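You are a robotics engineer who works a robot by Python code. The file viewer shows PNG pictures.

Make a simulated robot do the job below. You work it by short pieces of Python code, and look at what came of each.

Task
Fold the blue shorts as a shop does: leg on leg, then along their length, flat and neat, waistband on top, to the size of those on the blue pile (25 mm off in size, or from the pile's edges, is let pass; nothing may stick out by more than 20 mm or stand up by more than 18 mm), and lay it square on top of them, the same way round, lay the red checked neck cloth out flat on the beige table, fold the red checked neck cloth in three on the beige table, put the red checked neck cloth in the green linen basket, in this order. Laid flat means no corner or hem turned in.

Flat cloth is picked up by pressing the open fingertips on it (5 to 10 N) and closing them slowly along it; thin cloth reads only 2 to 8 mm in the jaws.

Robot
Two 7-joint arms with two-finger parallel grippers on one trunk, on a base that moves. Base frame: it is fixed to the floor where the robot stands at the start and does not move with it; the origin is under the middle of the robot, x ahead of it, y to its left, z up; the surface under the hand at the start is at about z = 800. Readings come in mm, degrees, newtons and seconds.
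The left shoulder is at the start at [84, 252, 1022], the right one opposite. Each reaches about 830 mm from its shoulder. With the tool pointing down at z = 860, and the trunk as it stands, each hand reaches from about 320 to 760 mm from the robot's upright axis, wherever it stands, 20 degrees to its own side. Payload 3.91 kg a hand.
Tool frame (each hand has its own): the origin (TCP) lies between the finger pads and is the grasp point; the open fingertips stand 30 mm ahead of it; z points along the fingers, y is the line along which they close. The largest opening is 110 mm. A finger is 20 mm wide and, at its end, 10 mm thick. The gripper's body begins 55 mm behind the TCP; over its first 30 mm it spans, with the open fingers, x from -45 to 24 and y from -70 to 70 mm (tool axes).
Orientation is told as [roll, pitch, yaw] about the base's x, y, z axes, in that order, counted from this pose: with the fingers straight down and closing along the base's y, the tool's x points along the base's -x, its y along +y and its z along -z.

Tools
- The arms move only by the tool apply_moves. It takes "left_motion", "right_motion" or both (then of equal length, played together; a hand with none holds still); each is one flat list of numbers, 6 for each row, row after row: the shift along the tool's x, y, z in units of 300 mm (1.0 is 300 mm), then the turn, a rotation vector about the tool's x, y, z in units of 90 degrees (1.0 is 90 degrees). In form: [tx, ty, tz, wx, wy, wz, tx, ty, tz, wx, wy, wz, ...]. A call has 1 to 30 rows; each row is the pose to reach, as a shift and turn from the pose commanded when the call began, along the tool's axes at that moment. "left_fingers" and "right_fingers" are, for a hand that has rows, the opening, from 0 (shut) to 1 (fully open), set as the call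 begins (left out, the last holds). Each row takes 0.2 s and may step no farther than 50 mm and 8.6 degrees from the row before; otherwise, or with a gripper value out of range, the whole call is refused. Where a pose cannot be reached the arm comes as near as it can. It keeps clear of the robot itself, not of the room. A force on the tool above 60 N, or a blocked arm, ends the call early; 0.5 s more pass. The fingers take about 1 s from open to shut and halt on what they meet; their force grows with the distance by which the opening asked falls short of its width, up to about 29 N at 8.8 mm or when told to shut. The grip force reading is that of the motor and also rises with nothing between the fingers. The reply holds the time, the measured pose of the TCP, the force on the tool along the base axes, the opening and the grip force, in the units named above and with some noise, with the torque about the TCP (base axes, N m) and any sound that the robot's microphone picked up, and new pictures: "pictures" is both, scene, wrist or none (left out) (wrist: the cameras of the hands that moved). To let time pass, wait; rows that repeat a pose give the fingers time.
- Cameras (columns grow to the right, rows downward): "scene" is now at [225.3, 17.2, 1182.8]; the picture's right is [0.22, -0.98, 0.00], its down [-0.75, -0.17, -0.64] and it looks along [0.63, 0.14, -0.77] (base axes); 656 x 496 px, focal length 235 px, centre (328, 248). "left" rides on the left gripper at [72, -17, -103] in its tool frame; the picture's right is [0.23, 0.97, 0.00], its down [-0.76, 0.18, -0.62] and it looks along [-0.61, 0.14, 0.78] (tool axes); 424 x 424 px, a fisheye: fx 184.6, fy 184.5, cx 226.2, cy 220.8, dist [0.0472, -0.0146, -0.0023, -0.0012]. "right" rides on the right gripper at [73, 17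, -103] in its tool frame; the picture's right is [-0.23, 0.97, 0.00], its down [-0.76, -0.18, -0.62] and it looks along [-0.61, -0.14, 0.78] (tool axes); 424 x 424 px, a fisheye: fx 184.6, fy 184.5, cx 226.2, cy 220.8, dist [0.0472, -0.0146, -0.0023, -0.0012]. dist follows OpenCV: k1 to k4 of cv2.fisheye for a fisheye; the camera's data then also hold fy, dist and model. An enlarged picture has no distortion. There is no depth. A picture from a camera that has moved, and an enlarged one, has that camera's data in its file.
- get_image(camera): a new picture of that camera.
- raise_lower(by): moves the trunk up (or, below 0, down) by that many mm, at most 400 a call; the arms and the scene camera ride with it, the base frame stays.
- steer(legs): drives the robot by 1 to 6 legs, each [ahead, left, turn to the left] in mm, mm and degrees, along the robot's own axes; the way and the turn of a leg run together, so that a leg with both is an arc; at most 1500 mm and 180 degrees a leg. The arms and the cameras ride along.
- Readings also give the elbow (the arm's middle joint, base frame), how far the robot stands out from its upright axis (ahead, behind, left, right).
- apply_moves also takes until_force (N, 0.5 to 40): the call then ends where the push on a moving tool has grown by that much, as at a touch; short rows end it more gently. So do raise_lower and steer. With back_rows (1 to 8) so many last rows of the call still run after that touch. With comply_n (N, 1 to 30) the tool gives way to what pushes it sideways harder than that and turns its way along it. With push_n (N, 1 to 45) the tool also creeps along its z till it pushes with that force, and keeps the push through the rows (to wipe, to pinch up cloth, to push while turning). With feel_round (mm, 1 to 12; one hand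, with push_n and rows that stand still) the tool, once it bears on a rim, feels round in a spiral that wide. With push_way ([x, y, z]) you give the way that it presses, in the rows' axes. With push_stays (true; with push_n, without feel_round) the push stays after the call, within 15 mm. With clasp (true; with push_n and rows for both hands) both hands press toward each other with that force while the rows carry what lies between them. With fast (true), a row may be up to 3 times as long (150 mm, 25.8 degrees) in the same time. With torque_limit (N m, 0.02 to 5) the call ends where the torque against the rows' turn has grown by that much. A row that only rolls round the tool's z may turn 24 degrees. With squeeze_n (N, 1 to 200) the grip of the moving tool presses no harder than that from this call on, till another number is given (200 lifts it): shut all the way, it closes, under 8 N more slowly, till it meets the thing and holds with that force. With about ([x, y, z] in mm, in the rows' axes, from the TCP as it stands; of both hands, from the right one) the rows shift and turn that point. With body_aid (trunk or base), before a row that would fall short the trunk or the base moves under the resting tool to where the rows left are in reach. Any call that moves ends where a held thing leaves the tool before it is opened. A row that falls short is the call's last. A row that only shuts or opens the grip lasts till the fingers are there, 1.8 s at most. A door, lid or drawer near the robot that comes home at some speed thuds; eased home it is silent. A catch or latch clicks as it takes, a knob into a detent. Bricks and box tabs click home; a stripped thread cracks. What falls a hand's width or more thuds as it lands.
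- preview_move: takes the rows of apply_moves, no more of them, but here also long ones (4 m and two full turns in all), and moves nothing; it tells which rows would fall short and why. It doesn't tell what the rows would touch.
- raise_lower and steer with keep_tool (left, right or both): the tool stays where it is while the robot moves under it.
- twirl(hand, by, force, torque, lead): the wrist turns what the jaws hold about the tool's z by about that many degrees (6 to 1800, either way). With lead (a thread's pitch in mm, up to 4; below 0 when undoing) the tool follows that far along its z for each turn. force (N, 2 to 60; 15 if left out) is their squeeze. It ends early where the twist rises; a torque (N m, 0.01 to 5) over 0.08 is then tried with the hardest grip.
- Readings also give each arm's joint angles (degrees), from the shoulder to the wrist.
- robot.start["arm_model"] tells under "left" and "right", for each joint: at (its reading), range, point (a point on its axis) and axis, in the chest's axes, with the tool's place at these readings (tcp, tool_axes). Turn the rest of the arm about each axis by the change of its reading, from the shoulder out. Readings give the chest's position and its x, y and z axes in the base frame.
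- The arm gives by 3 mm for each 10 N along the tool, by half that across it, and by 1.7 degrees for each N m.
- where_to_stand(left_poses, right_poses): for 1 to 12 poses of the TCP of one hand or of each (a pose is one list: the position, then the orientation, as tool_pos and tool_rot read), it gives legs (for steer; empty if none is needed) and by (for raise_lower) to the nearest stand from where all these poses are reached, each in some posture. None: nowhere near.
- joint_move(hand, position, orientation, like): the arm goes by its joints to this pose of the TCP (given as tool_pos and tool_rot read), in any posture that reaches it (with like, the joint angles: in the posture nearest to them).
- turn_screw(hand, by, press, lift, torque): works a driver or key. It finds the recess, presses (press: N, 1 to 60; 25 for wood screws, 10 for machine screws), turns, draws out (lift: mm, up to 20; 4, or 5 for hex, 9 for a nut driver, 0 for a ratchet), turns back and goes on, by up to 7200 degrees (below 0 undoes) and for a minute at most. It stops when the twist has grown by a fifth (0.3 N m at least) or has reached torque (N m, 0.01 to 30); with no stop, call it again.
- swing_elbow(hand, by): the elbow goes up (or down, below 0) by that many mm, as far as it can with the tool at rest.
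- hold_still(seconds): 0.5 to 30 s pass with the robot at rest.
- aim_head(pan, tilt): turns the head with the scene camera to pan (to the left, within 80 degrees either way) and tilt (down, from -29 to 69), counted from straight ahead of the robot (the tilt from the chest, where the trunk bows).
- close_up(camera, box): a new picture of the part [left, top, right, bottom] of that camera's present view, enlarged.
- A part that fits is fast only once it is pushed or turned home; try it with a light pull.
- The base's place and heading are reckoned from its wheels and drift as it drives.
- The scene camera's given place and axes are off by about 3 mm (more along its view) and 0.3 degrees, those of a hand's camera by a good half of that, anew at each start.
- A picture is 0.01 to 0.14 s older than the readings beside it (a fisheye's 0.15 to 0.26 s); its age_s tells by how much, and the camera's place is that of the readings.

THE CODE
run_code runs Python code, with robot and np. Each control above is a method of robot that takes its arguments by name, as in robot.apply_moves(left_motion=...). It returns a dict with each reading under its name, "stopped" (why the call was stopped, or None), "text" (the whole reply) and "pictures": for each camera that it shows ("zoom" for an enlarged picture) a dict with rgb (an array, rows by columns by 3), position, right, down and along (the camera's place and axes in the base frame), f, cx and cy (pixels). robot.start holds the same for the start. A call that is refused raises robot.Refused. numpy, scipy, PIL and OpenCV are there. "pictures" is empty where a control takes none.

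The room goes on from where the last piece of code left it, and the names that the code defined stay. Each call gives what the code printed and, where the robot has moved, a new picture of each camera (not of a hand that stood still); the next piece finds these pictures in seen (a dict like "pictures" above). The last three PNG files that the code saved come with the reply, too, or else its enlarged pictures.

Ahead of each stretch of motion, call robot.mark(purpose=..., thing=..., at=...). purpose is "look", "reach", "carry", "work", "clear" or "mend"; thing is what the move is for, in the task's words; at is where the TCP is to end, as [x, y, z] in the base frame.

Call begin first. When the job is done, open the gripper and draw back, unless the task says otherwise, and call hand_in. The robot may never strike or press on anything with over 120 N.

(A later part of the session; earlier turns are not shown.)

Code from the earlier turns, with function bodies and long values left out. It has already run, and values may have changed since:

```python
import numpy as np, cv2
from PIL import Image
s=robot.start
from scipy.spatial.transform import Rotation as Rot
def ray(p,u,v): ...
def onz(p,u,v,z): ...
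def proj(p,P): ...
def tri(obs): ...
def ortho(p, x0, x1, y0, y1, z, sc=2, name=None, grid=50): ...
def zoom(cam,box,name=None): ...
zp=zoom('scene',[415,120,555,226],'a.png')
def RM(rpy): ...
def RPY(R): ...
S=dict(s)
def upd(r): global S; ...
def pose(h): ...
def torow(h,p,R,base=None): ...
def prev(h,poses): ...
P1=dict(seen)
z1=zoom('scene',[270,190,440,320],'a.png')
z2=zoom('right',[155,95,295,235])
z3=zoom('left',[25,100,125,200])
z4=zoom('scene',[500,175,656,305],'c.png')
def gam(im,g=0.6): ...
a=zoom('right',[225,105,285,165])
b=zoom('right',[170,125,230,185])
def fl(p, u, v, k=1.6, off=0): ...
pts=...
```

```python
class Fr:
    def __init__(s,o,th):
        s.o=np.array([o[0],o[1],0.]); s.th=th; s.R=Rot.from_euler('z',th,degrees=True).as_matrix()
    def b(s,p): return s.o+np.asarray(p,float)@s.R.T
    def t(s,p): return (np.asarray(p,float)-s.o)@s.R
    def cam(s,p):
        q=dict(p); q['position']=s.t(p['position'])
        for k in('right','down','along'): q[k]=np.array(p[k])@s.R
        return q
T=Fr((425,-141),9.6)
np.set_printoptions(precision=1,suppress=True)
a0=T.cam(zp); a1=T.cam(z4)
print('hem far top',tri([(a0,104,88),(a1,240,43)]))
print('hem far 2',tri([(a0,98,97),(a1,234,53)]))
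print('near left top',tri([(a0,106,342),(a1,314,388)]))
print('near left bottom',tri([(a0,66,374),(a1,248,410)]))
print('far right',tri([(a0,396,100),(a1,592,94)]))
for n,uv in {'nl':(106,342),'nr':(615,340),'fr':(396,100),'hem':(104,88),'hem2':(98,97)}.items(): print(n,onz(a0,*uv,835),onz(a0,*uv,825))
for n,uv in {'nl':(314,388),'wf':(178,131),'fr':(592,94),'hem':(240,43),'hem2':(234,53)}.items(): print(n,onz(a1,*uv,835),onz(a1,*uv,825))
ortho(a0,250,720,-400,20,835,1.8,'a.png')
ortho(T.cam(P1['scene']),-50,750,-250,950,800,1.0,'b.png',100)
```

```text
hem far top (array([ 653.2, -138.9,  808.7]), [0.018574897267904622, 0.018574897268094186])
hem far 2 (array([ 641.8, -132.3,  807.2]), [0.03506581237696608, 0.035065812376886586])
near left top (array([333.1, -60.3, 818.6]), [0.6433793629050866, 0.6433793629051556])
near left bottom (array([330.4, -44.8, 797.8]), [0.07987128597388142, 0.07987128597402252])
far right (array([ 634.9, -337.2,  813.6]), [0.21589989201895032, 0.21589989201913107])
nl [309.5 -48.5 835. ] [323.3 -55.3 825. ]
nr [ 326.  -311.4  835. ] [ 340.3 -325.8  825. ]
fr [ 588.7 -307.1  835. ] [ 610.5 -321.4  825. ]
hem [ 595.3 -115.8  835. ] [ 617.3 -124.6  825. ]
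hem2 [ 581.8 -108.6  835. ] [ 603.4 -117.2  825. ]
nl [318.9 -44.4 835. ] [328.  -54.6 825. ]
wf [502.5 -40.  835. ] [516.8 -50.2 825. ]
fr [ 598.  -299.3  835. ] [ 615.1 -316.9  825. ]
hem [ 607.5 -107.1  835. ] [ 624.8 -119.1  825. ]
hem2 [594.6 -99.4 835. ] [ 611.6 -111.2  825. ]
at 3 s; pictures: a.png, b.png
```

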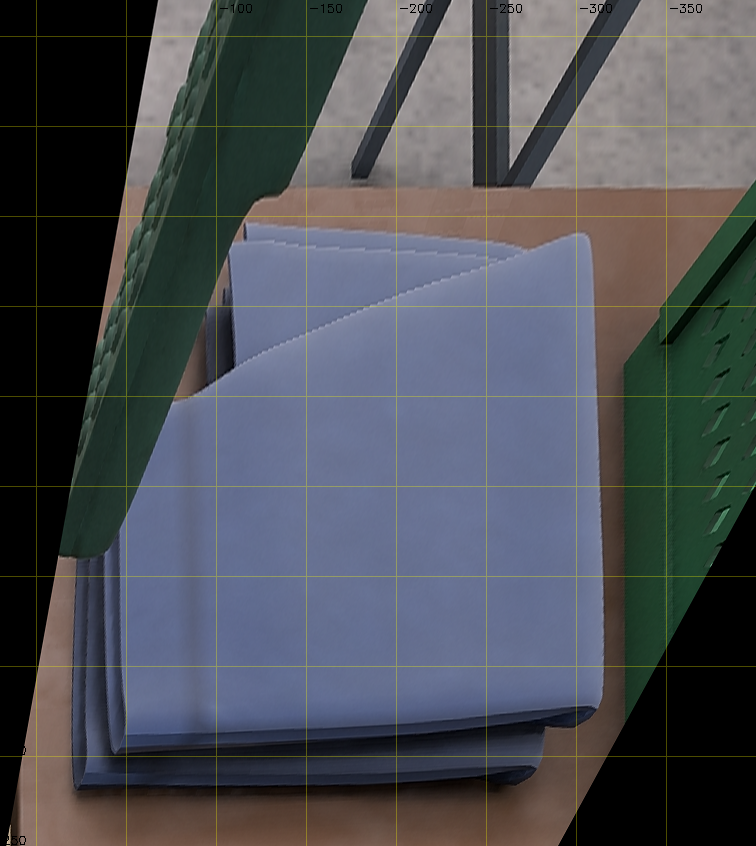

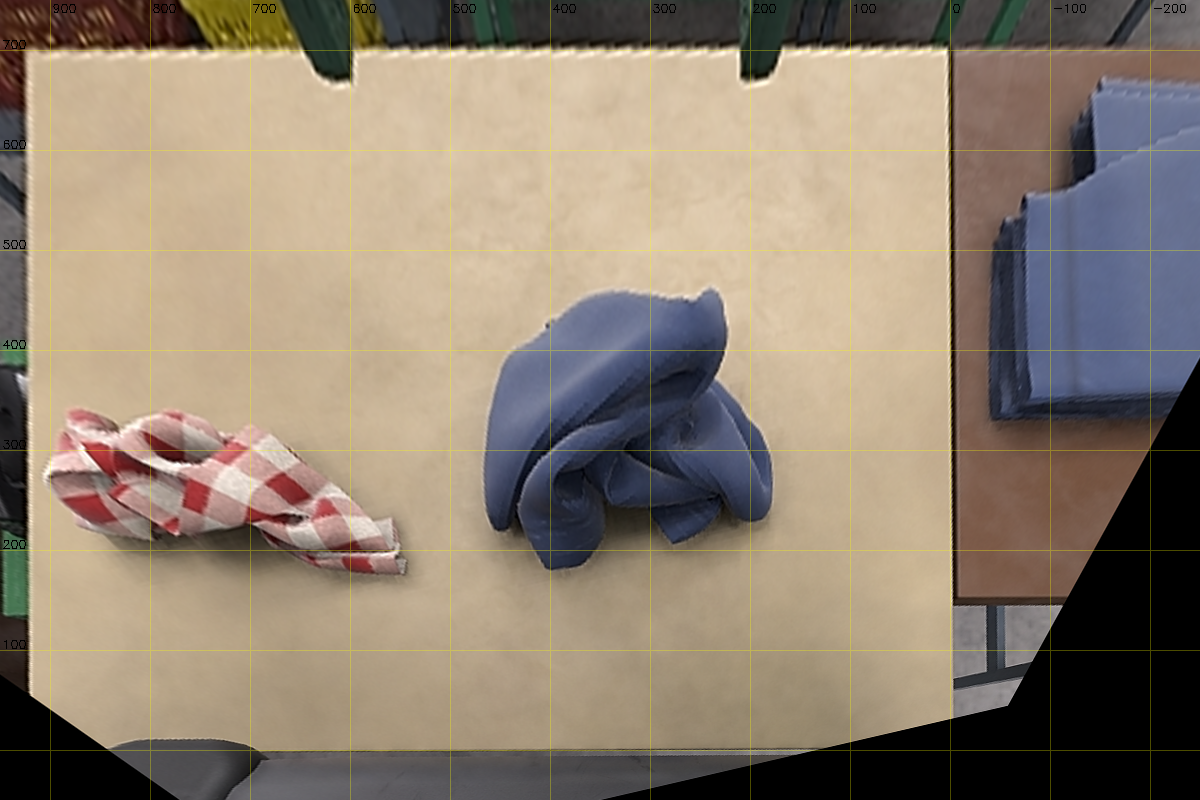

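```python
from scipy.optimize import least_squares
from scipy.interpolate import PchipInterpolator
from scipy.spatial.transform import Slerp
AM=s['arm_model']
def chest(): return np.array(S['chest position'],float),np.array(S['chest axes'],float).T
def fk(h,q,ch=None,pts=False):
    m=AM[h]; R=np.eye(3); t=np.zeros(3); J=[]
    for i in range(7):
        a=np.array(m['axis'][i]);a=a/np.linalg.norm(a);p=np.array(m['point'][i])
        J.append(R@p+t)
        Ri=Rot.from_rotvec(a*np.radians(q[i]-m['at'][i])).as_matrix()
        t=R@(p-Ri@p)+t; R=R@Ri
    c,C=ch if ch is not None else chest()
    P=C@(R@np.array(m['tcp'])+t)+c; Q=C@R@np.array(m['tool_axes']).T
    if pts: return P,Q,[C@j+c for j in J]
    return P,Q
for h in('left','right'):
    P,Q=fk(h,S[h+'_joint angles']);print(P,RPY(Q),S[h+'_tool_pos'])
def ik(h,p,R,q0,ch=None,w=0.05):
    lo,hi=np.array(AM[h]['range']).T; q0=np.clip(q0,lo+1.1,hi-1.1); mid=(lo+hi)/2
    def f(q):
        P,Q=fk(h,q,ch)
        return np.r_[P-p,3*Rot.from_matrix(Q@R.T).as_rotvec(degrees=True),w*(q-q0),2*((q-mid)/(hi-lo)*2)**5]
    r=least_squares(f,q0,bounds=(lo+1,hi-1),max_nfev=40)
    return r.x,np.linalg.norm(r.fun[:6])
def TR(yaw=0,pitch=0,roll=0,tilt=0,tdir=0):
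    # table-frame orientation; tilt leans the fingers toward the heading tdir
    R=RM([roll,pitch,yaw])
    if tilt:
        d=np.radians(tdir); ax=np.array([np.sin(d),-np.cos(d),0]); R=Rot.from_rotvec(ax*np.radians(tilt)).as_matrix()@R
    return R
def tpose(h):
    p,R=pose(h); return T.t(p),T.R.T@R
def path(h,wps,n=None,step=42,ang=7.5,start=None):
    # smooth path through table-frame waypoints (p,R); returns a function of s in 0..1 and the rows needed
    p0,Rr=start if start is not None else tpose(h)
    P=[p0]+[np.array(w[0],float) for w in wps]; Rs=[Rr]
    for w in wps: Rs.append(Rs[-1] if w[1] is None else w[1])
    c=[max(np.linalg.norm(P[i+1]-P[i])/step,np.degrees(Rot.from_matrix(Rs[i+1]@Rs[i].T).magnitude())/ang,1e-3) for i in range(len(wps))]
    return np.array(P),Rs,np.array(c)
def plan(left=None,right=None,step=42,ang=7.5,lin=False):
    H={h:path(h,w,step=step,ang=ang) for h,w in(('left',left),('right',right)) if w}
    if len(H)==2 and len(left)==len(right):
        c=np.maximum(H['left'][2],H['right'][2]); H={h:(v[0],v[1],c) for h,v in H.items()}
    n=int(np.ceil(max(v[2].sum() for v in H.values())))
    while True:
        out={};ok=True
        for h,(P,Rs,c) in H.items():
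            t=np.r_[0,np.cumsum(c)]/c.sum(); t[-1]=1; ss=np.linspace(0,1,n+1)
            pp=np.stack([np.interp(ss,t,P[:,k]) for k in range(3)],1) if (lin or len(P)<3) else PchipInterpolator(t,P)(ss)
            rr=Slerp(t,Rot.from_matrix(np.array(Rs)))(ss)
            if np.linalg.norm(np.diff(pp,axis=0),axis=1).max()>min(48,step*1.3) or np.degrees((rr[1:]*rr[:-1].inv()).magnitude()).max()>8.3: ok=False
            out[h]=[(pp[i],rr[i].as_matrix()) for i in range(1,n+1)]
        if ok: return out
        n+=1
def rowsof(h,ps,base=None):
    o=[]
    for p,R in ps: o+=torow(h,T.b(p),T.R@R,base)
    return [float(x) for x in o]
def pv(left=None,right=None):
    kw={}
    for h,w in(('left',left),('right',right)):
        if w:
            P,Rs,c=path(h,w); kw[h+'_motion']=rowsof(h,list(zip(P[1:],Rs[1:])))
    return robot.preview_move(**kw)['text']
def st():
    for h in('left','right'):
        p,R=tpose(h)
        print(h,p,RPY(R),'F',np.array(S[h+'_wrist_force'])@T.R,'gap',S[h+'_finger_gap'],S[h+'_gripper_force'],'q',np.round(S[h+'_joint angles']).astype(int),'elb',T.t(S[h+'_elbow']))
    x,y,a=S['robot x, y, heading']; print('t',S['time'],'robot',T.t([x,y,0])[:2],round(a-T.th,1),'trunk',S['trunk travel left (down, up)'],'stopped',S['stopped'])
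def go(left=None,right=None,lf=None,rf=None,step=42,ang=7.5,lin=False,hold=0,**kw):
    pl=plan(left,right,step,ang,lin)
    for h in pl: pl[h]+= [pl[h][-1]]*hold
    n=len(next(iter(pl.values()))); k=int(np.ceil(n/30)); m=int(np.ceil(n/k))
    for i in range(0,n,m):
        a={h+'_motion':rowsof(h,ps[i:i+m]) for h,ps in pl.items()}
        if lf is not None and 'left' in pl: a['left_fingers']=lf/110
        if rf is not None and 'right' in pl: a['right_fingers']=rf/110
        r=upd(robot.apply_moves(**a,**kw))
        extra=[l for l in r['text'].split('\n') if not any(l.startswith(x) for x in('time','left_','right_','trunk t','robot x','stands','chest','head'))]
        if extra: print(extra)
        if r['stopped']: break
    return r
def mark(purpose,thing,p): robot.mark(purpose=purpose,thing=thing,at=[float(round(x)) for x in T.b(p)])
def sim(h,wps,q=None,ch=None):
    q=np.array(S[h+'_joint angles'] if q is None else q,float)
    P,Rs,c=path(h,wps)
    for i in range(len(wps)):
        n=int(np.ceil(c[i]/2.5)); sl=Slerp([0,1],Rot.from_matrix(np.array(Rs[i:i+2]))); em=0
        for t in np.linspace(0,1,n+1)[1:]:
            q,e=ik(h,T.b(P[i]+(P[i+1]-P[i])*t),T.R@sl(t).as_matrix(),q,ch); em=max(em,e)
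        print(h,P[i+1],np.round(q).astype(int),'err %.1f %.1f'%(em,e),'elbow',T.t(fk(h,q,ch,True)[2][3]))
    return q
st()
print('A');w=[([207,385,830],TR(0)),([230,480,1100],TR(-90)),([230,480,1300],TR(-90,tilt=50))]
sim('left',w);print(pv(left=w))
print('B');w=[([207,450,1000],TR(90)),([207,385,830],TR(170)),([230,480,1100],TR(90)),([230,480,1300],TR(90,tilt=50))]
sim('left',w);print(pv(left=w))
w=[([225,262,830],TR(40)),([230,130,1100],TR(90)),([230,130,1300],TR(90,tilt=50))]
sim('right',w);print(pv(right=w))
ortho(T.cam(z2),140,460,150,490,800,2.6,'a.png')
```

```text
[ 487.9  635.3 1128.1] [ 0.1 -0.4 10.1] [487.5, 635.2, 1127.6]
[ 577.   229.7 1099. ] [0.2 0.1 9.2] [576.8, 229.9, 1098.8]
left [ 191.1  754.9 1127.6] [ 0.1 -0.4  0.5] F [ 0.3 -0.1  0. ] gap 109.9 0.0 q [ 35 134  12  92 134 -97  10] elb [-111.9  783.5 1256.8]
right [ 211.5  340.4 1098.8] [ 0.2  0.1 -0.3] F [ 0.3  0.1 -0.4] gap 109.9 0.1 q [149   2 -72  80 -68 111 -94] elb [ 162.3   60.  1167.9]
t 2.6 robot [-222.9  297.1] 0.3 trunk [-283.0, 232.0] stopped None
A
left [207. 385. 830.] [-55 146  90 120  89 -86  86] err 13.8 13.8 elbow [ 152.8  709.7 1021.9]
left [ 230.  480. 1100.] [ -18  141   88   99  123 -106  -26] err 2.3 0.1 elbow [  81.6  732.3 1191.8]
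left [ 230.  480. 1300.] [  9 142  85  99 102 -92 -30] err 0.0 0.0 elbow [ -15.7  730.9 1272.8]
left hand would fall short: row 1, 2, 3 (row 1: the arm would meet the other arm; short by 79.0 mm and 0.0 degrees; another posture of the arm reaches the last pose; with body_aid the robot looks for a place from which the rows are in reach)
B
left [ 207.  450. 1000.] [ -4 146  59 115 129 -77 154] err 0.1 0.1 elbow [  53.   713.  1239.7]
left [207. 385. 830.] [-12 146  26 125 163 -19 171] err 122.2 122.2 elbow [  84.3  723.6 1197.3]
left [ 230.  480. 1100.] [ -4 144  68  99 131 -96 147] err 100.4 0.1 elbow [  45.1  722.1 1239.5]
left [ 230.  480. 1300.] [ 15 142  78  99 106 -88 149] err 0.0 0.0 elbow [ -37.4  728.  1284.4]
left hand would fall short: row 2, 3 (row 2: the arm would meet the other arm; short by 182.0 mm and 80.0 degrees; another posture of the arm reaches the last pose; with body_aid the robot looks for a place from which the rows are in reach)
right [225. 262. 830.] [ 128   20  -95  108  -88   86 -132] err 0.0 0.0 elbow [ 184.7  -43.2 1041.8]
right [ 230.  130. 1100.] [ 142   35  -64  108  -66  114 -171] err 63.5 63.5 elbow [ 133.8 -124.6 1121.4]
right [ 230.  130. 1300.] [ 169   33  -68  110  -95  111 -171] err 88.5 88.5 elbow [  65.7 -113.  1236.7]
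right hand would fall short: row 2, 3 (row 2: joint 6, 7 at its end (1 is at the shoulder); short by 92.0 mm and 15.0 degrees; another posture of the arm reaches the last pose; with body_aid the robot looks for a place from which the rows are in reach)
at 3 s; pictures: scene, a.png
```

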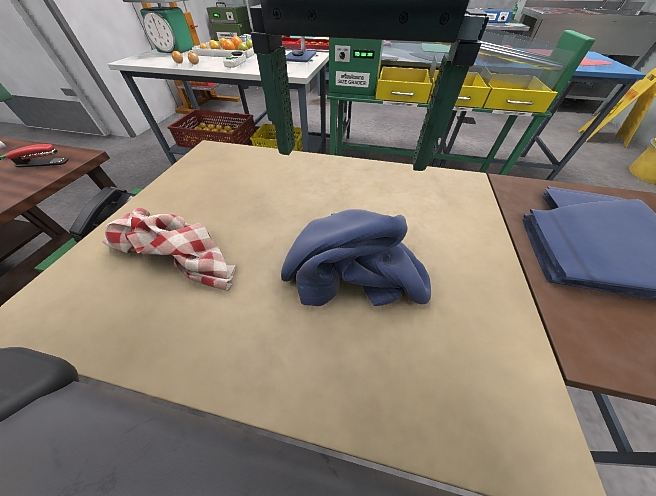

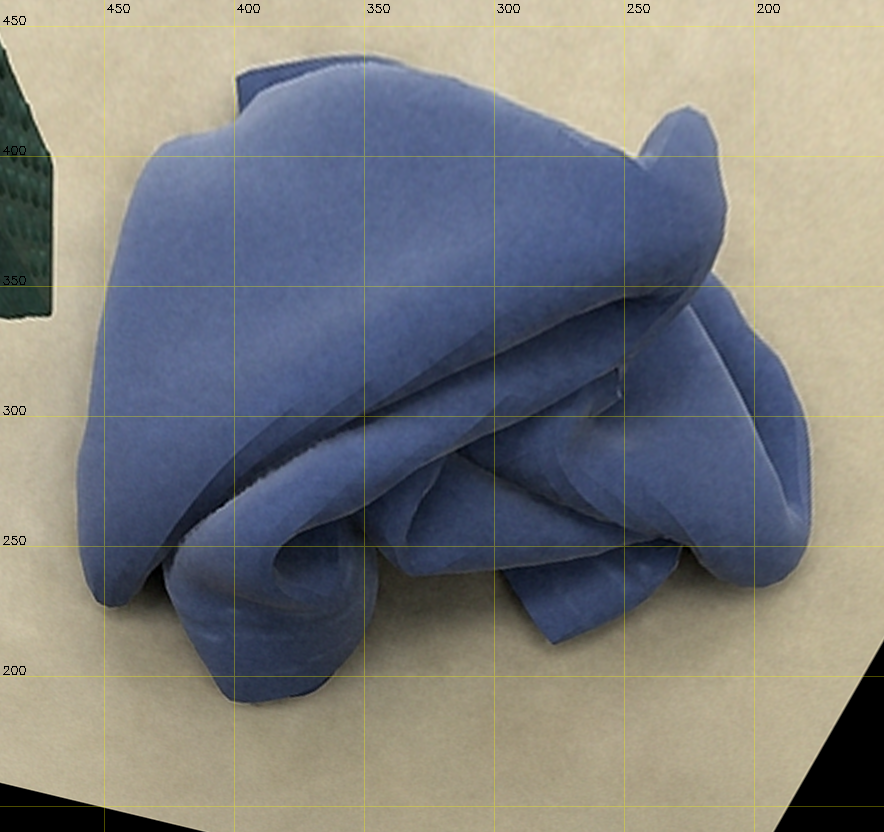

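```python
for yaw in (0,):
    q,e=ik('left',T.b([200,400,930]),T.R@TR(yaw),np.array([128,20,-95,108,92,-86,86.]));print(q,e,T.t(fk('left',q,None,True)[2][3]))
ql=q.copy()
p0=pose('left'); 
def sim2(h,start,q,wps,ch=None):
    P=[np.array(start[0],float)]+[np.array(w[0],float) for w in wps];Rs=[start[1]]+[w[1] for w in wps]
    for i in range(len(wps)):
        sl=Slerp([0,1],Rot.from_matrix(np.array(Rs[i:i+2]))); em=0
        for t in np.linspace(0,1,7)[1:]:
            q,e=ik(h,T.b(P[i]+(P[i+1]-P[i])*t),T.R@sl(t).as_matrix(),q,ch); em=max(em,e)
        print(h,P[i+1],np.round(q).astype(int),'err %.1f %.1f'%(em,e),'elbow',T.t(fk(h,q,ch,True)[2][3]))
    return q
sim2('left',([200,400,930],TR(0)),ql,[([207,385,830],TR(0)),([210,470,900],TR(-40)),([250,480,1150],TR(-90,tilt=40)),([250,480,1350],TR(-90,tilt=70))])
sim('right',[([215,200,930],TR(35)),([232,265,830],TR(35)),([250,130,1150],TR(70,tilt=40)),([250,130,1350],TR(70,tilt=70))])
sim('right',[([215,200,930],TR(-145)),([232,265,830],TR(-145)),([250,130,1150],TR(-90,tilt=40)),([250,130,1350],TR(-90,tilt=70))])
print(pv(left=[([200,560,1000],TR(0)),([200,400,930],TR(0)),([207,385,830],TR(0))],right=[([215,200,1000],TR(20)),([215,170,950],TR(35)),([215,170,930],TR(35))]))
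```

```text
[138.9  32.7 -88.  117.8 105.2 -92.9  85.4] 0.016925933220179552 [ 146.9  703.1 1096.4]
left [207. 385. 830.] [131  30 -98 118  93 -83  87] err 0.0 0.0 elbow [ 162.   688.5 1053.7]
left [210. 470. 900.] [138  45 -93 122 102 -91  37] err 0.0 0.0 elbow [ 110.3  761.9 1080.3]
left [ 250.  480. 1150.] [ 157   44  -74  117   90 -102  -18] err 0.0 0.0 elbow [  75.4  756.9 1169.6]
left [ 250.  480. 1350.] [ 163   35  -59  102   67 -106  -33] err 0.0 0.0 elbow [  75.2  715.6 1215.5]
right [215. 200. 930.] [ 137   31  -87  114  -76   94 -131] err 0.0 0.0 elbow [ 155.7 -101.4 1091.2]
right [232. 265. 830.] [ 129   20  -96  107  -87   85 -128] err 0.0 0.0 elbow [ 185.4  -38.9 1046.9]
right [ 250.  130. 1150.] [ 160   41  -77  117  -90  101 -171] err 10.5 10.5 elbow [  81.  -150.8 1184.3]
right [ 250.  130. 1350.] [ 169   35  -69  108 -114  101 -171] err 44.9 44.9 elbow [  61.5 -124.2 1232.1]
right [215. 200. 930.] [146  31 -97 114 -72  87  47] err 0.0 0.0 elbow [ 145.  -100.5 1128.1]
right [232. 265. 830.] [ 134   19 -101  107  -83   80   51] err 0.0 0.0 elbow [ 183.4  -35.3 1072.4]
right [ 250.  130. 1150.] [159  41 -76 116 -90 101 -15] err 0.0 0.0 elbow [  82.4 -152.6 1180.1]
right [ 250.  130. 1350.] [ 166   33  -63  101 -112  104  -30] err 0.0 0.0 elbow [  72.8 -115.5 1227.9]
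left hand would fall short: row 2, 3 (row 2: joint 2 at its end (1 is at the shoulder); short by 4.0 mm and 0.0 degrees; another posture of the arm reaches the last pose; with body_aid the robot looks for a place from which the rows are in reach)
at 3 s; pictures: scene
```

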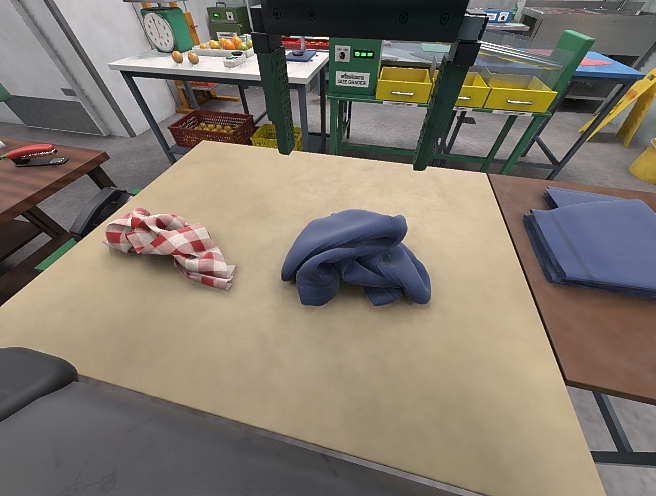

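```python
mark('reach','blue shorts',[210,170,940])
go(right=[([210,170,940],TR(35))],rf=60)
mark('reach','blue shorts',[203,392,930])
r=upd(robot.joint_move(hand='left',position=[float(x) for x in T.b([203,392,930])],orientation=[float(x) for x in RPY(T.R@TR(0))],like=[float(x) for x in ql]))
st()
```

```text
["right joints allow a turn about the tool's z of: [310.0, -40.0]"]
left [203.4 392.1 929.8] [-0.3  0.1 -0.2] F [ 0.2 -0.   0.2] gap 109.9 0.0 q [137  31 -86 116 104 -94  86] elb [ 153.1  695.4 1087.8]
right [210.  170.4 940.6] [-0.1 -0.2 35. ] F [0.2 0.3 0. ] gap 59.5 0.0 q [ 135   36  -82  117  -76   98 -132] elb [ 143.8 -126.7 1079. ]
t 8.8 robot [-222.4  297.3] 0.3 trunk [-283.0, 232.0] stopped None
at 9 s; pictures: scene, right, left
```

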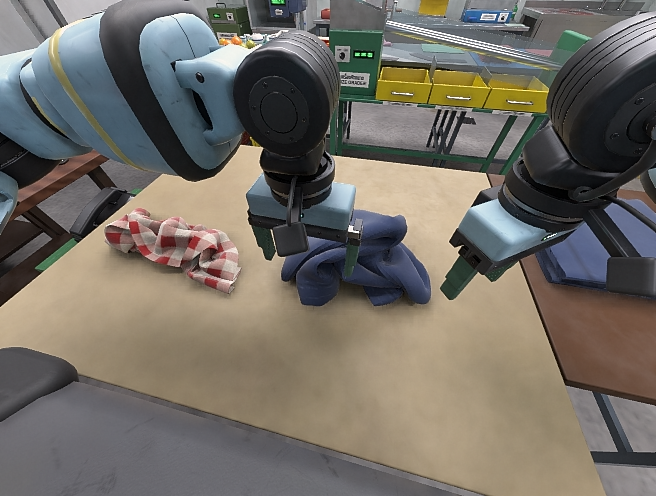

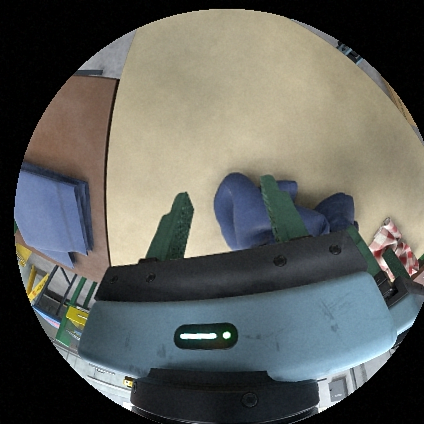

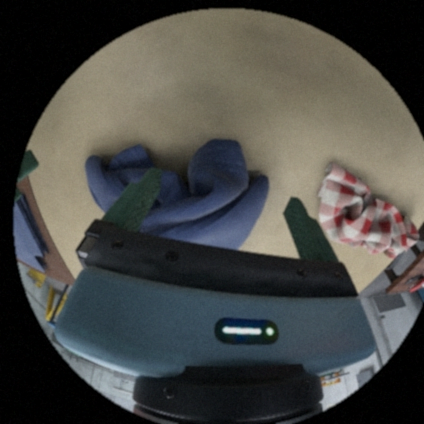

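```python
a=zoom('left',[150,110,290,250]);b=zoom('scene',[95,190,255,310])
Image.fromarray(b['rgb']).save('b.png')
ortho(T.cam(a),140,330,270,490,803,3.5,'a.png',25)
```

```text
at 9 s; pictures: b.png, a.png
```

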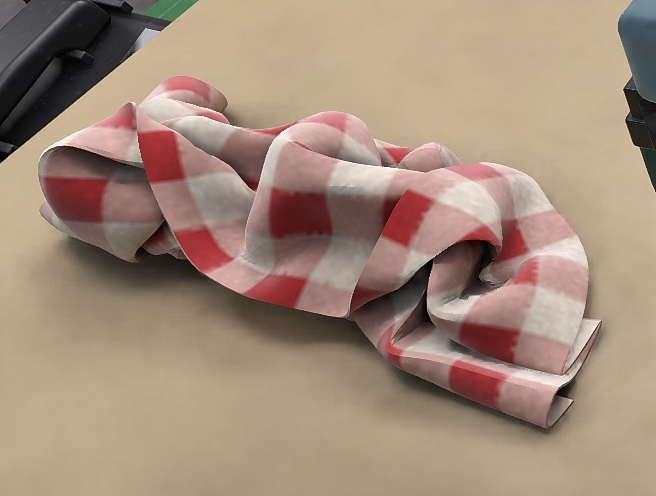

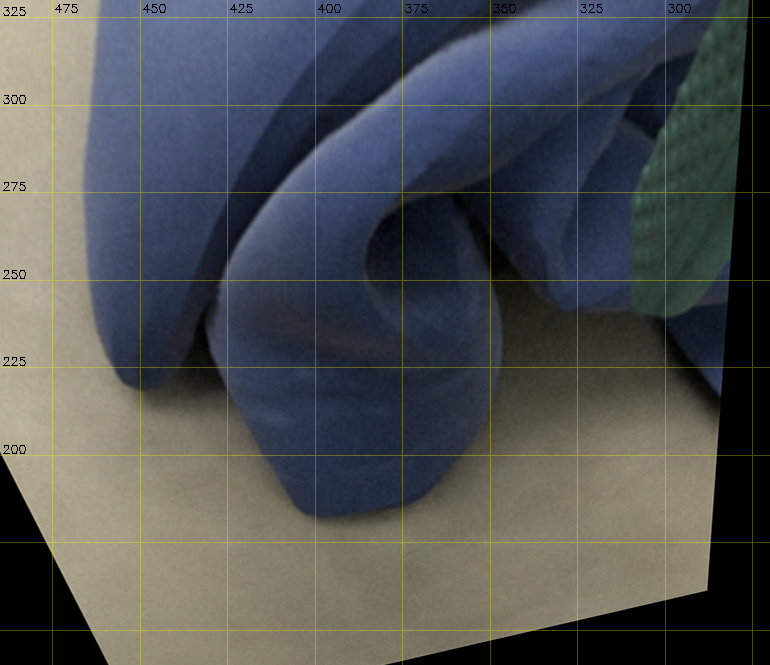

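```python
mark('reach','blue shorts',[203,385,830])
go(left=[([202,385,845],TR(0))],lf=84,step=25)
r=go(left=[([202,385,815],TR(0))],step=6,until_force=4)
st()
```

```text
["left joints allow a turn about the tool's z of: [260.0, -80.0]"]
["left joints allow a turn about the tool's z of: [260.0, -80.0]", "stopped in row 4 (left hand): the force on the tool changed by as much as was asked; the commanded pose now lies on the row's line, as far along as the tool got"]
left [201.9 385.3 831.5] [-0.3  0.1 -0.1] F [0.  0.1 0.9] gap 84.0 0.1 q [127  31 -93 119  91 -87  88] elb [ 161.6  691.8 1036.2]
right [209.8 170.3 940.5] [-0.1 -0.2 35. ] F [-0.2 -0.1 -0.1] gap 59.5 0.1 q [ 135   36  -82  117  -76   98 -132] elb [ 143.8 -126.7 1079. ]
t 11.6 robot [-222.4  297.3] 0.3 trunk [-283.0, 231.0] stopped stopped in row 4 (left hand): the force on the tool changed by as much as was asked; the commanded pose now lies on the row's line, as far along as the tool got
at 12 s; pictures: scene, left
```

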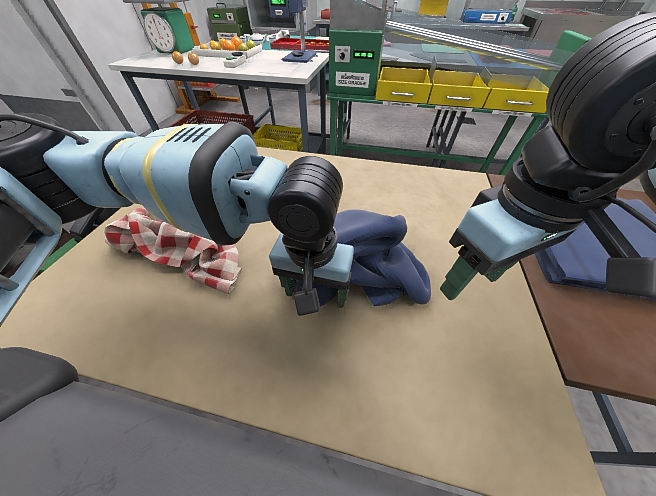

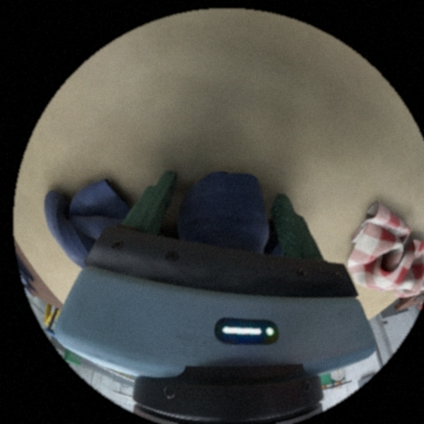

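```python
def still(h,n,f=None,**kw):
    a={h+'_motion':[0.]*6*n}
    if f is not None: a[h+'_fingers']=f/110
    r=upd(robot.apply_moves(**a,**kw))
    extra=[l for l in r['text'].split('\n') if not any(l.startswith(x) for x in('time','left_','right_','trunk t','robot x','stands','chest','head'))]
    if extra: print(extra)
    return r
still('left',1,0)
st()
a=zoom('left',[160,120,300,260],'a.png')
```

```text
["left joints allow a turn about the tool's z of: [260.0, -80.0]"]
left [202.2 384.8 832.1] [ 0.   0.1 -0.2] F [ 0.6 -0.1  2.4] gap 7.3 22.3 q [127  30 -93 119  92 -87  88] elb [ 162.5  690.5 1036.1]
right [209.8 170.3 940.4] [-0.1 -0.2 35. ] F [-0.2 -0.2 -0.1] gap 59.5 0.0 q [ 135   36  -82  117  -76   98 -132] elb [ 143.8 -126.7 1079. ]
t 13.1 robot [-222.4  297.3] 0.3 trunk [-283.0, 231.0] stopped None
at 13 s; pictures: scene, left, a.png
```

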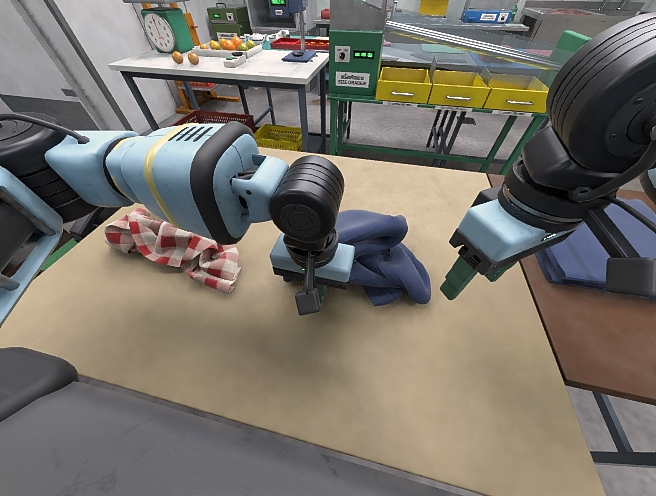

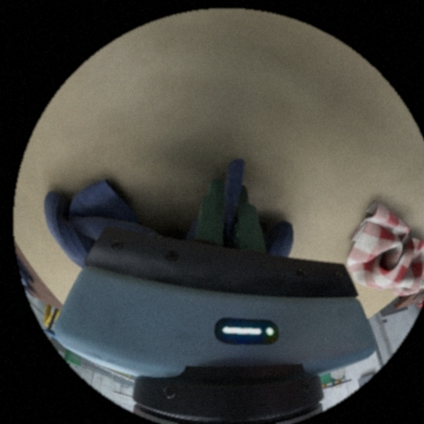

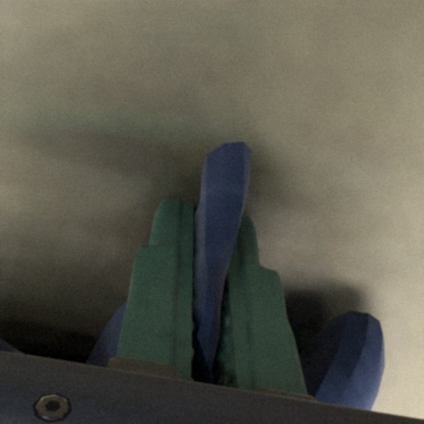

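```python
mark('reach','blue shorts',[229,266,880])
go(left=[([198,400,860],TR(-5)),([195,465,890],TR(-20))],right=[([218,205,920],TR(25)),([229,266,880],TR(12))],rf=68,step=25)
st()
a=zoom('right',[150,110,290,250])
ortho(T.cam(a),140,330,170,390,803,3.5,'a.png',25)
```

```text
["left joints allow a turn about the tool's z of: [230.0, -110.0]", "right joints allow a turn about the tool's z of: [280.0, -60.0]"]
left [194.2 465.5 890. ] [  0.2   0.2 -19.8] F [ 0.4 -0.9 -1. ] gap 7.0 21.7 q [132  45 -88 125  99 -93  61] elb [ 113.7  761.9 1060. ]
right [228.7 266.5 880.1] [-0.1 -0.2 11.8] F [-0.1 -0.4  0.1] gap 67.5 0.1 q [ 131   20  -89  106  -84   91 -104] elb [ 184.2  -38.3 1060. ]
t 14.6 robot [-222.5  297.4] 0.3 trunk [-283.0, 231.0] stopped None
at 15 s; pictures: scene, right, left, a.png
```

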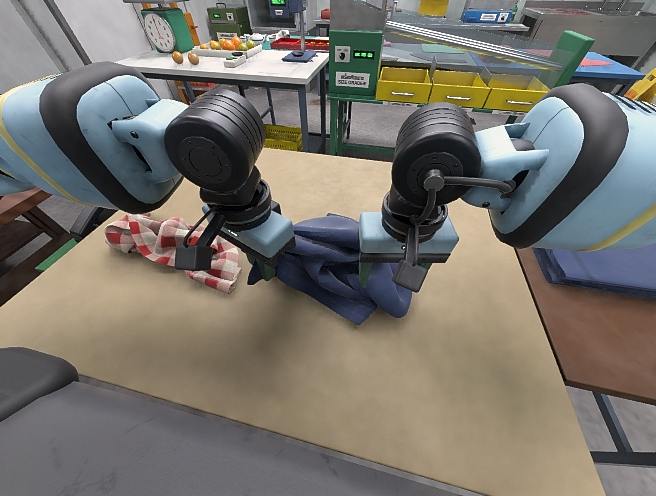

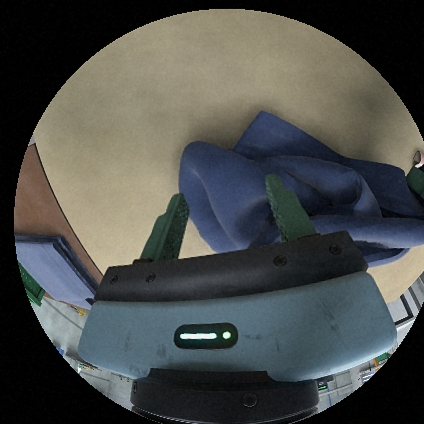

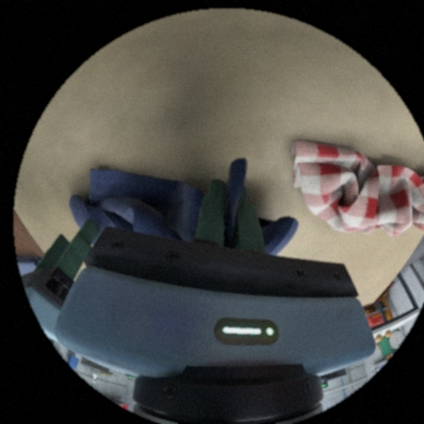

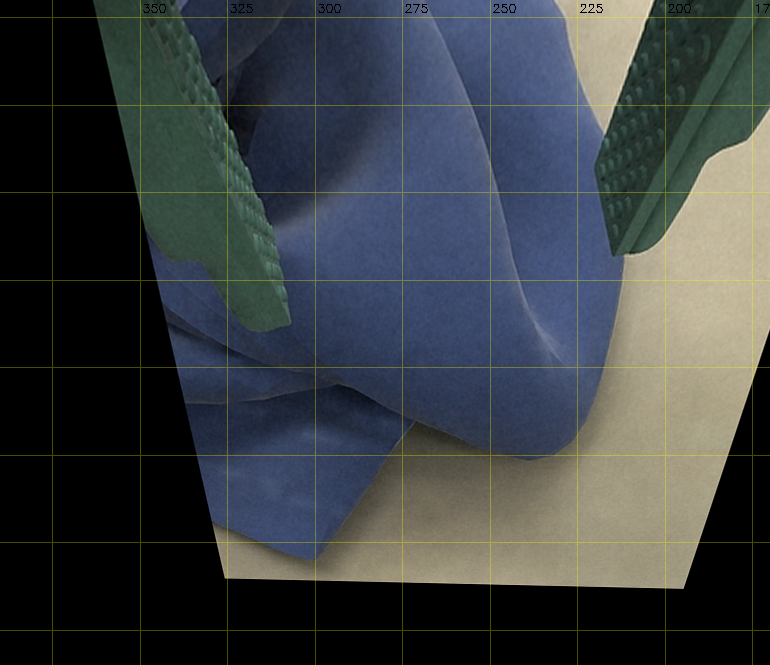

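```python
a=zoom('right',[220,90,400,270]);b=zoom('left',[60,120,240,300]);c=zoom('scene',[240,205,420,341],'b.png')
Image.fromarray(gam(cv2.resize(np.hstack([a['rgb'][::-1,::-1],b['rgb'][::-1,::-1]]),None,fx=1.6,fy=1.6,interpolation=cv2.INTER_CUBIC))).save('a.png')
ortho(T.cam(seen['right']),100,450,170,550,803,2.2,'c.png',50)
```

```text
at 15 s; pictures: b.png, a.png, c.png
```

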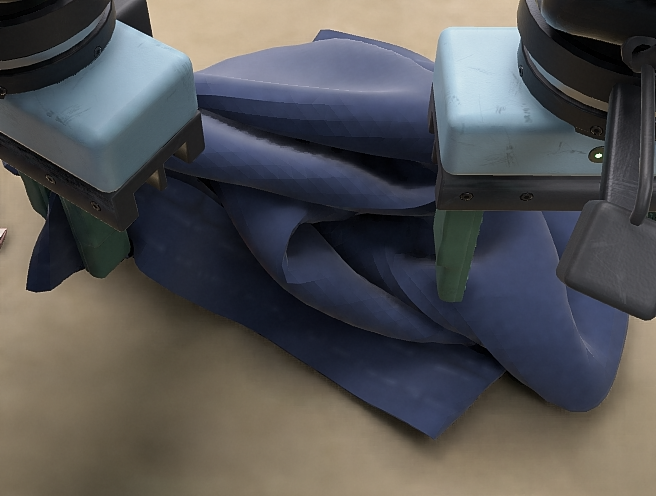

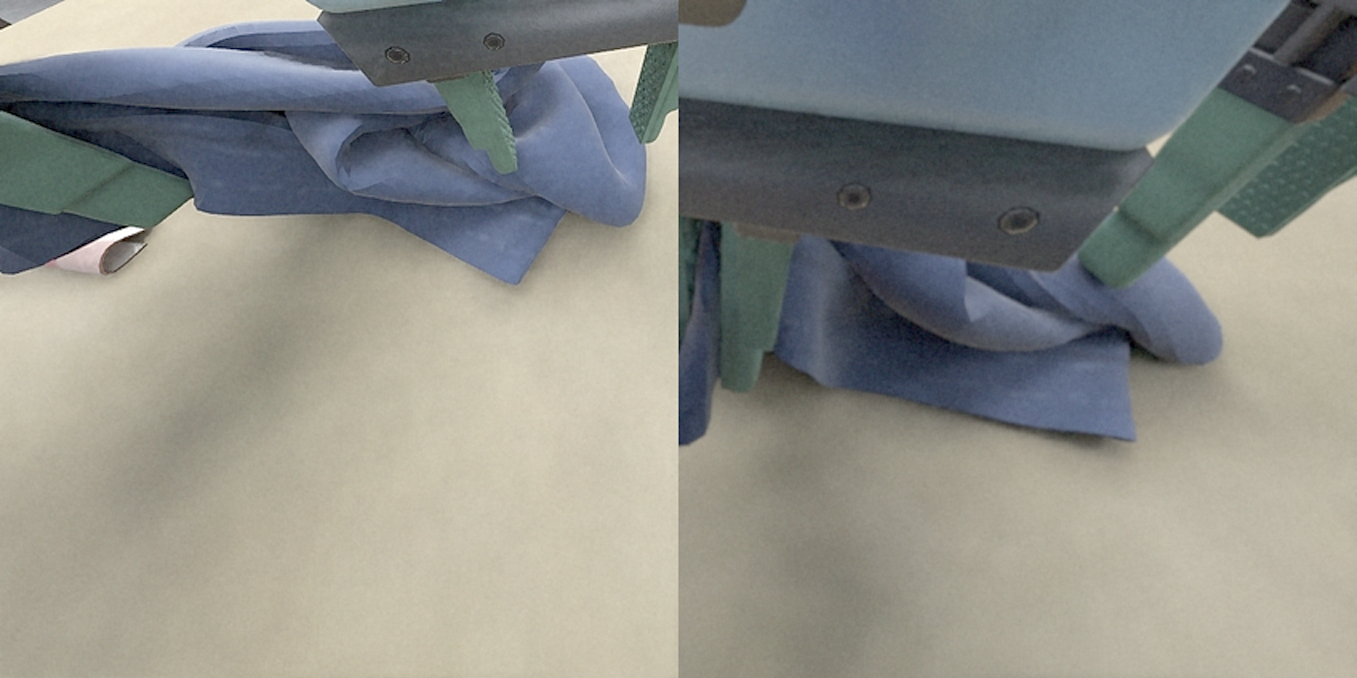

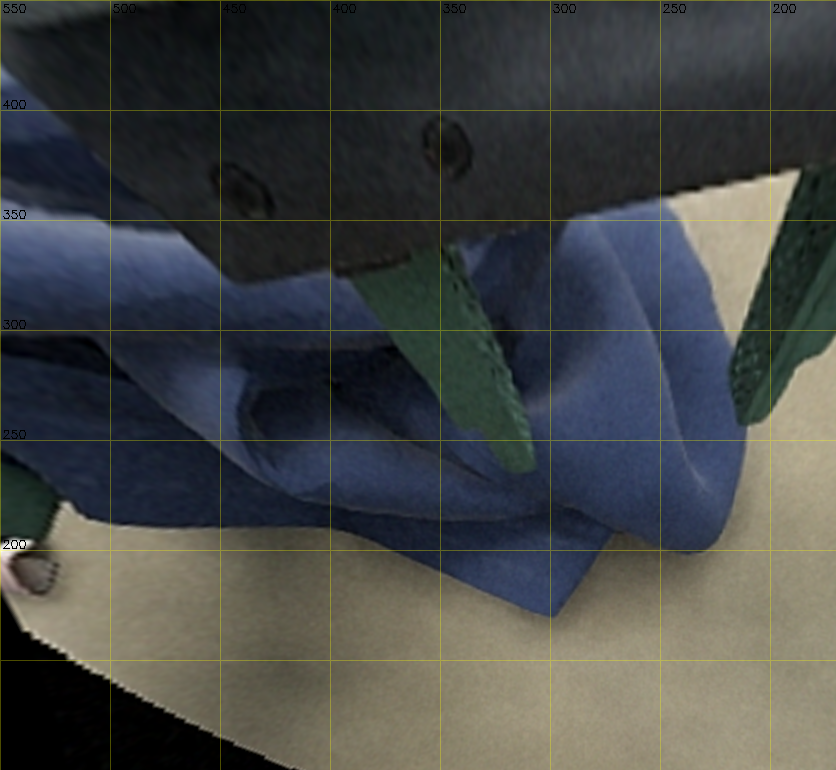

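```python
wl=[([230,450,1000],TR(-30,tilt=10)),([290,420,1270],TR(-50,tilt=55))]
wr=[([200,150,930],TR(5)),([170,40,960],TR(0,tilt=30,tdir=60))]
print(pv(wl,wr))
mark('work','blue shorts',wl[-1][0])
go(left=wl,right=wr,step=35)
st()
```

```text
left hand would fall short: row 2 (row 2: the arm would meet the robot's body; short by 122.0 mm and 21.0 degrees; the last pose is in reach with the trunk moved by -50.0 mm; with body_aid the robot looks for a place from which the rows are in reach)
["left hand out of reach, approached as far as the arm can: row 9 (row 9: the arm would meet the robot's body; short by 9.0 mm and 2.0 degrees)", "left joints allow a turn about the tool's z of: [200.0, -140.0]", "right joints allow a turn about the tool's z of: [290.0, -60.0]"]
left [ 268.3  432.4 1157.5] [ 28.1 -25.7 -48.1] F [ 0.2 -2.3 -1.1] gap 7.0 21.8 q [ 157   33  -76  108   90 -104   32] elb [ 103.5  706.6 1188.1]
right [178.4  61.3 955.3] [16.6 -9.4  0.7] F [-0.8  0.3 -0.3] gap 67.5 0.1 q [ 133   69  -75  133  -74   85 -115] elb [   8.7 -255.1 1052.1]
t 17.3 robot [-222.5  297.3] 0.3 trunk [-283.0, 231.0] stopped None
at 17 s; pictures: scene, right, left
```

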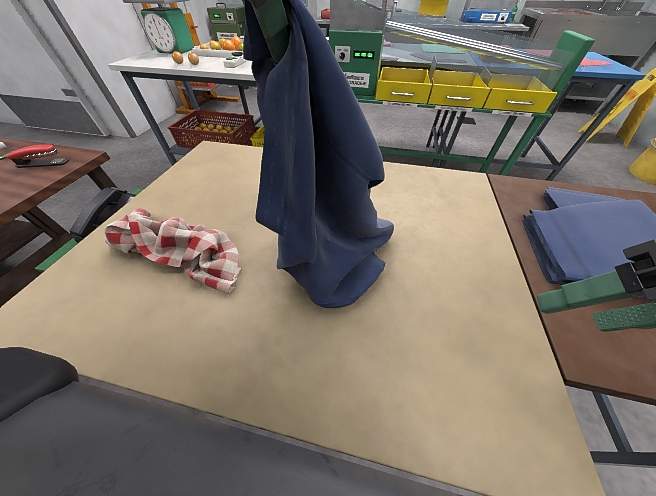

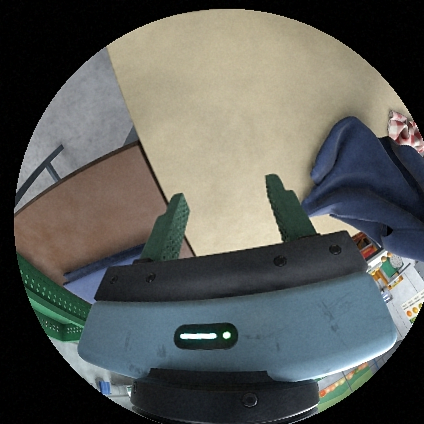

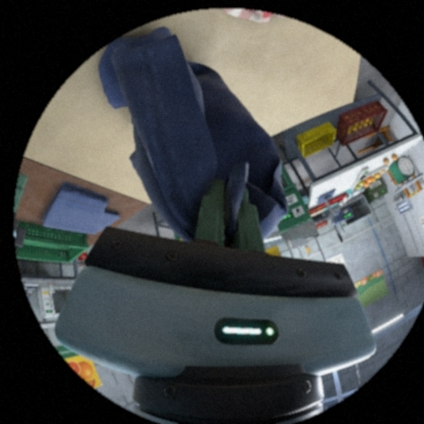

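```python
mark('work','blue shorts',[268,432,1385])
r=upd(robot.raise_lower(by=228))
st(); print(S['chest position'],S['chest axes'],S['stands out'],S['head pan, tilt'])
```

```text
left [ 270.7  432.4 1383.1] [ 28.  -25.8 -47.9] F [ 1.1 -2.3 -1.7] gap 7.0 21.4 q [ 114   26  -62   95   71 -111   19] elb [  76.7  668.5 1359. ]
right [ 179.4   60.7 1181. ] [16.4 -9.1  0.8] F [-0.4  0.7  0.2] gap 67.5 0.1 q [  84   56  -53  118  -84   97 -121] elb [ -10.6 -219.2 1225. ]
t 20.9 robot [-222.3  297.3] 0.3 trunk [-511.0, 3.0] stopped None
[144.6, 110.6, 1259.9] [[0.9759, 0.1688, -0.1383], [-0.1705, 0.9854, 0.0], [0.1362, 0.0235, 0.9904]] [520.0, 280.0, 450.0, 590.0] [12.8, 49.9]
at 21 s; pictures: scene, right, left
```

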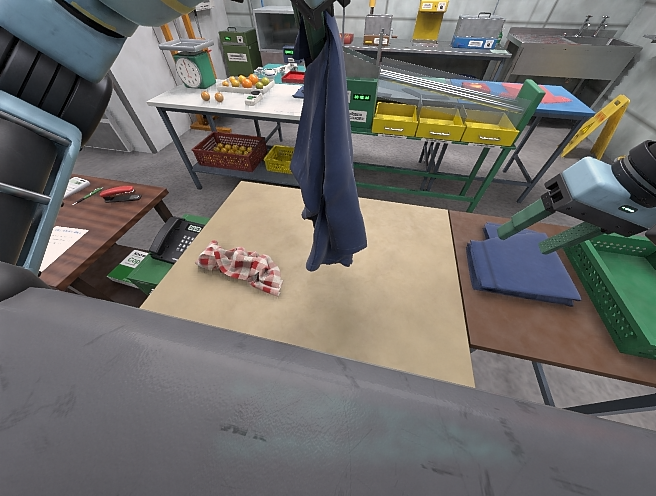

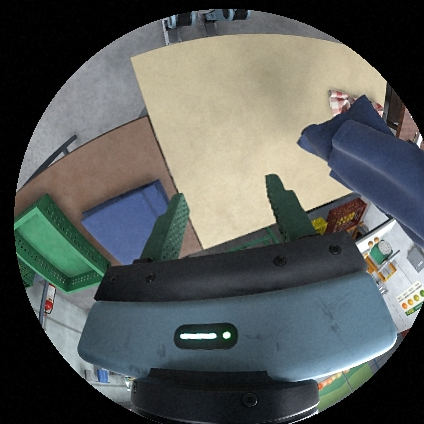

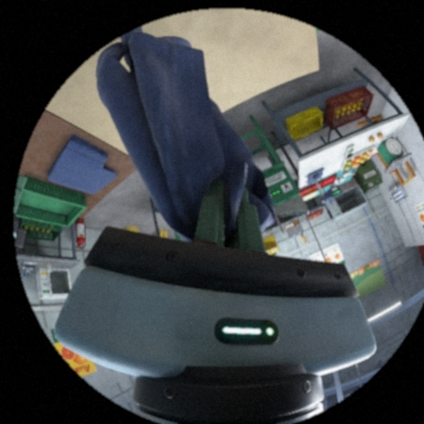

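```python
a=zoom('scene',[260,165,410,279]);b=zoom('scene',[250,20,450,171])
Image.fromarray(gam(np.vstack([b['rgb'],a['rgb']]))).save('a.png')
c=zoom('right',[285,85,405,205]);d=zoom('left',[85,15,235,165])
Image.fromarray(gam(cv2.resize(np.hstack([c['rgb'][::-1,::-1],d['rgb'][::-1,::-1]]),None,fx=1.6,fy=1.6,interpolation=cv2.INTER_CUBIC))).save('b.png')
print(T.cam(a)['position'])
```

```text
[-132.9  312.6 1436.2]
at 24 s; pictures: a.png, b.png
```

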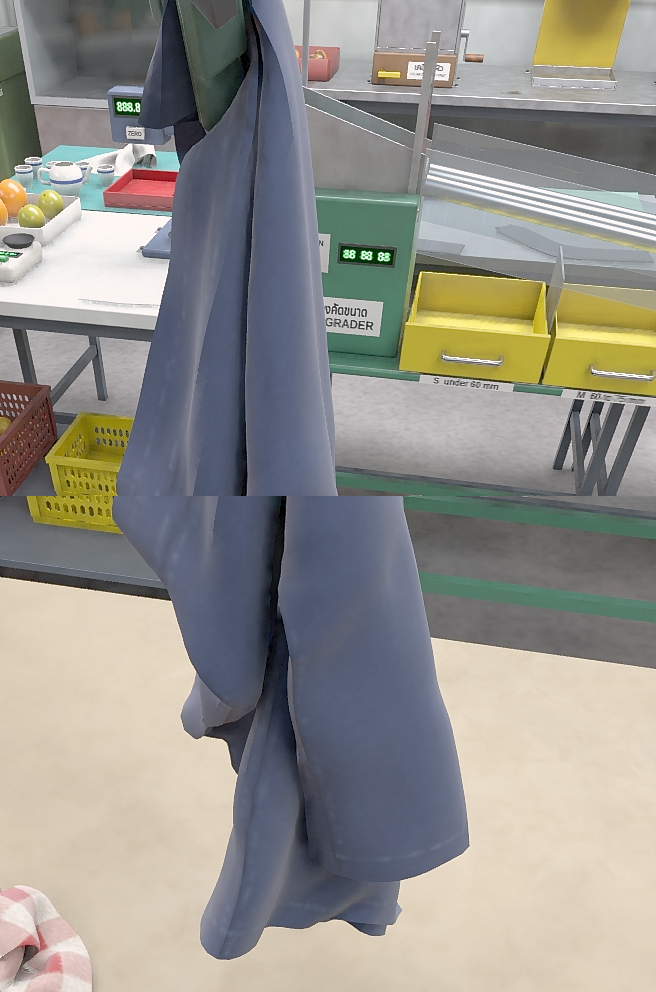

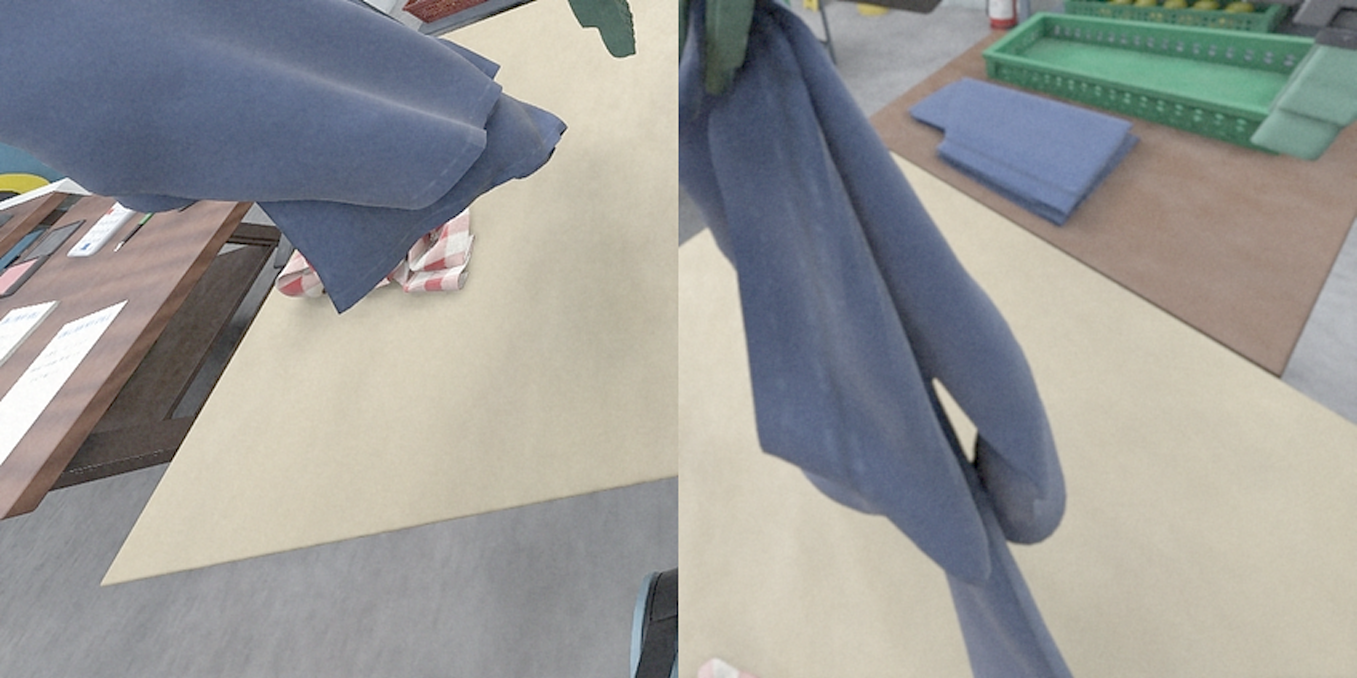

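```python
A=T.cam(zoom('scene',[262,175,402,281]));C=T.cam(zoom('right',[285,85,405,205]));D=T.cam(zoom('left',[85,15,235,165]))
def big(p,k,flip=False,g=0.6):
    im=p['rgb'][::-1,::-1] if flip else p['rgb']
    return gam(cv2.resize(im,None,fx=k,fy=k,interpolation=cv2.INTER_CUBIC),g)
Image.fromarray(big(A,2)).save('a.png');Image.fromarray(big(C,2.4,True)).save('b.png')
E=T.cam(zoom('left',[85,15,175,105]))
Image.fromarray(np.hstack([big(D,1.6,True),big(E,1.6,True)])).save('c.png')
```

```text
at 24 s; pictures: a.png, b.png, c.png
```

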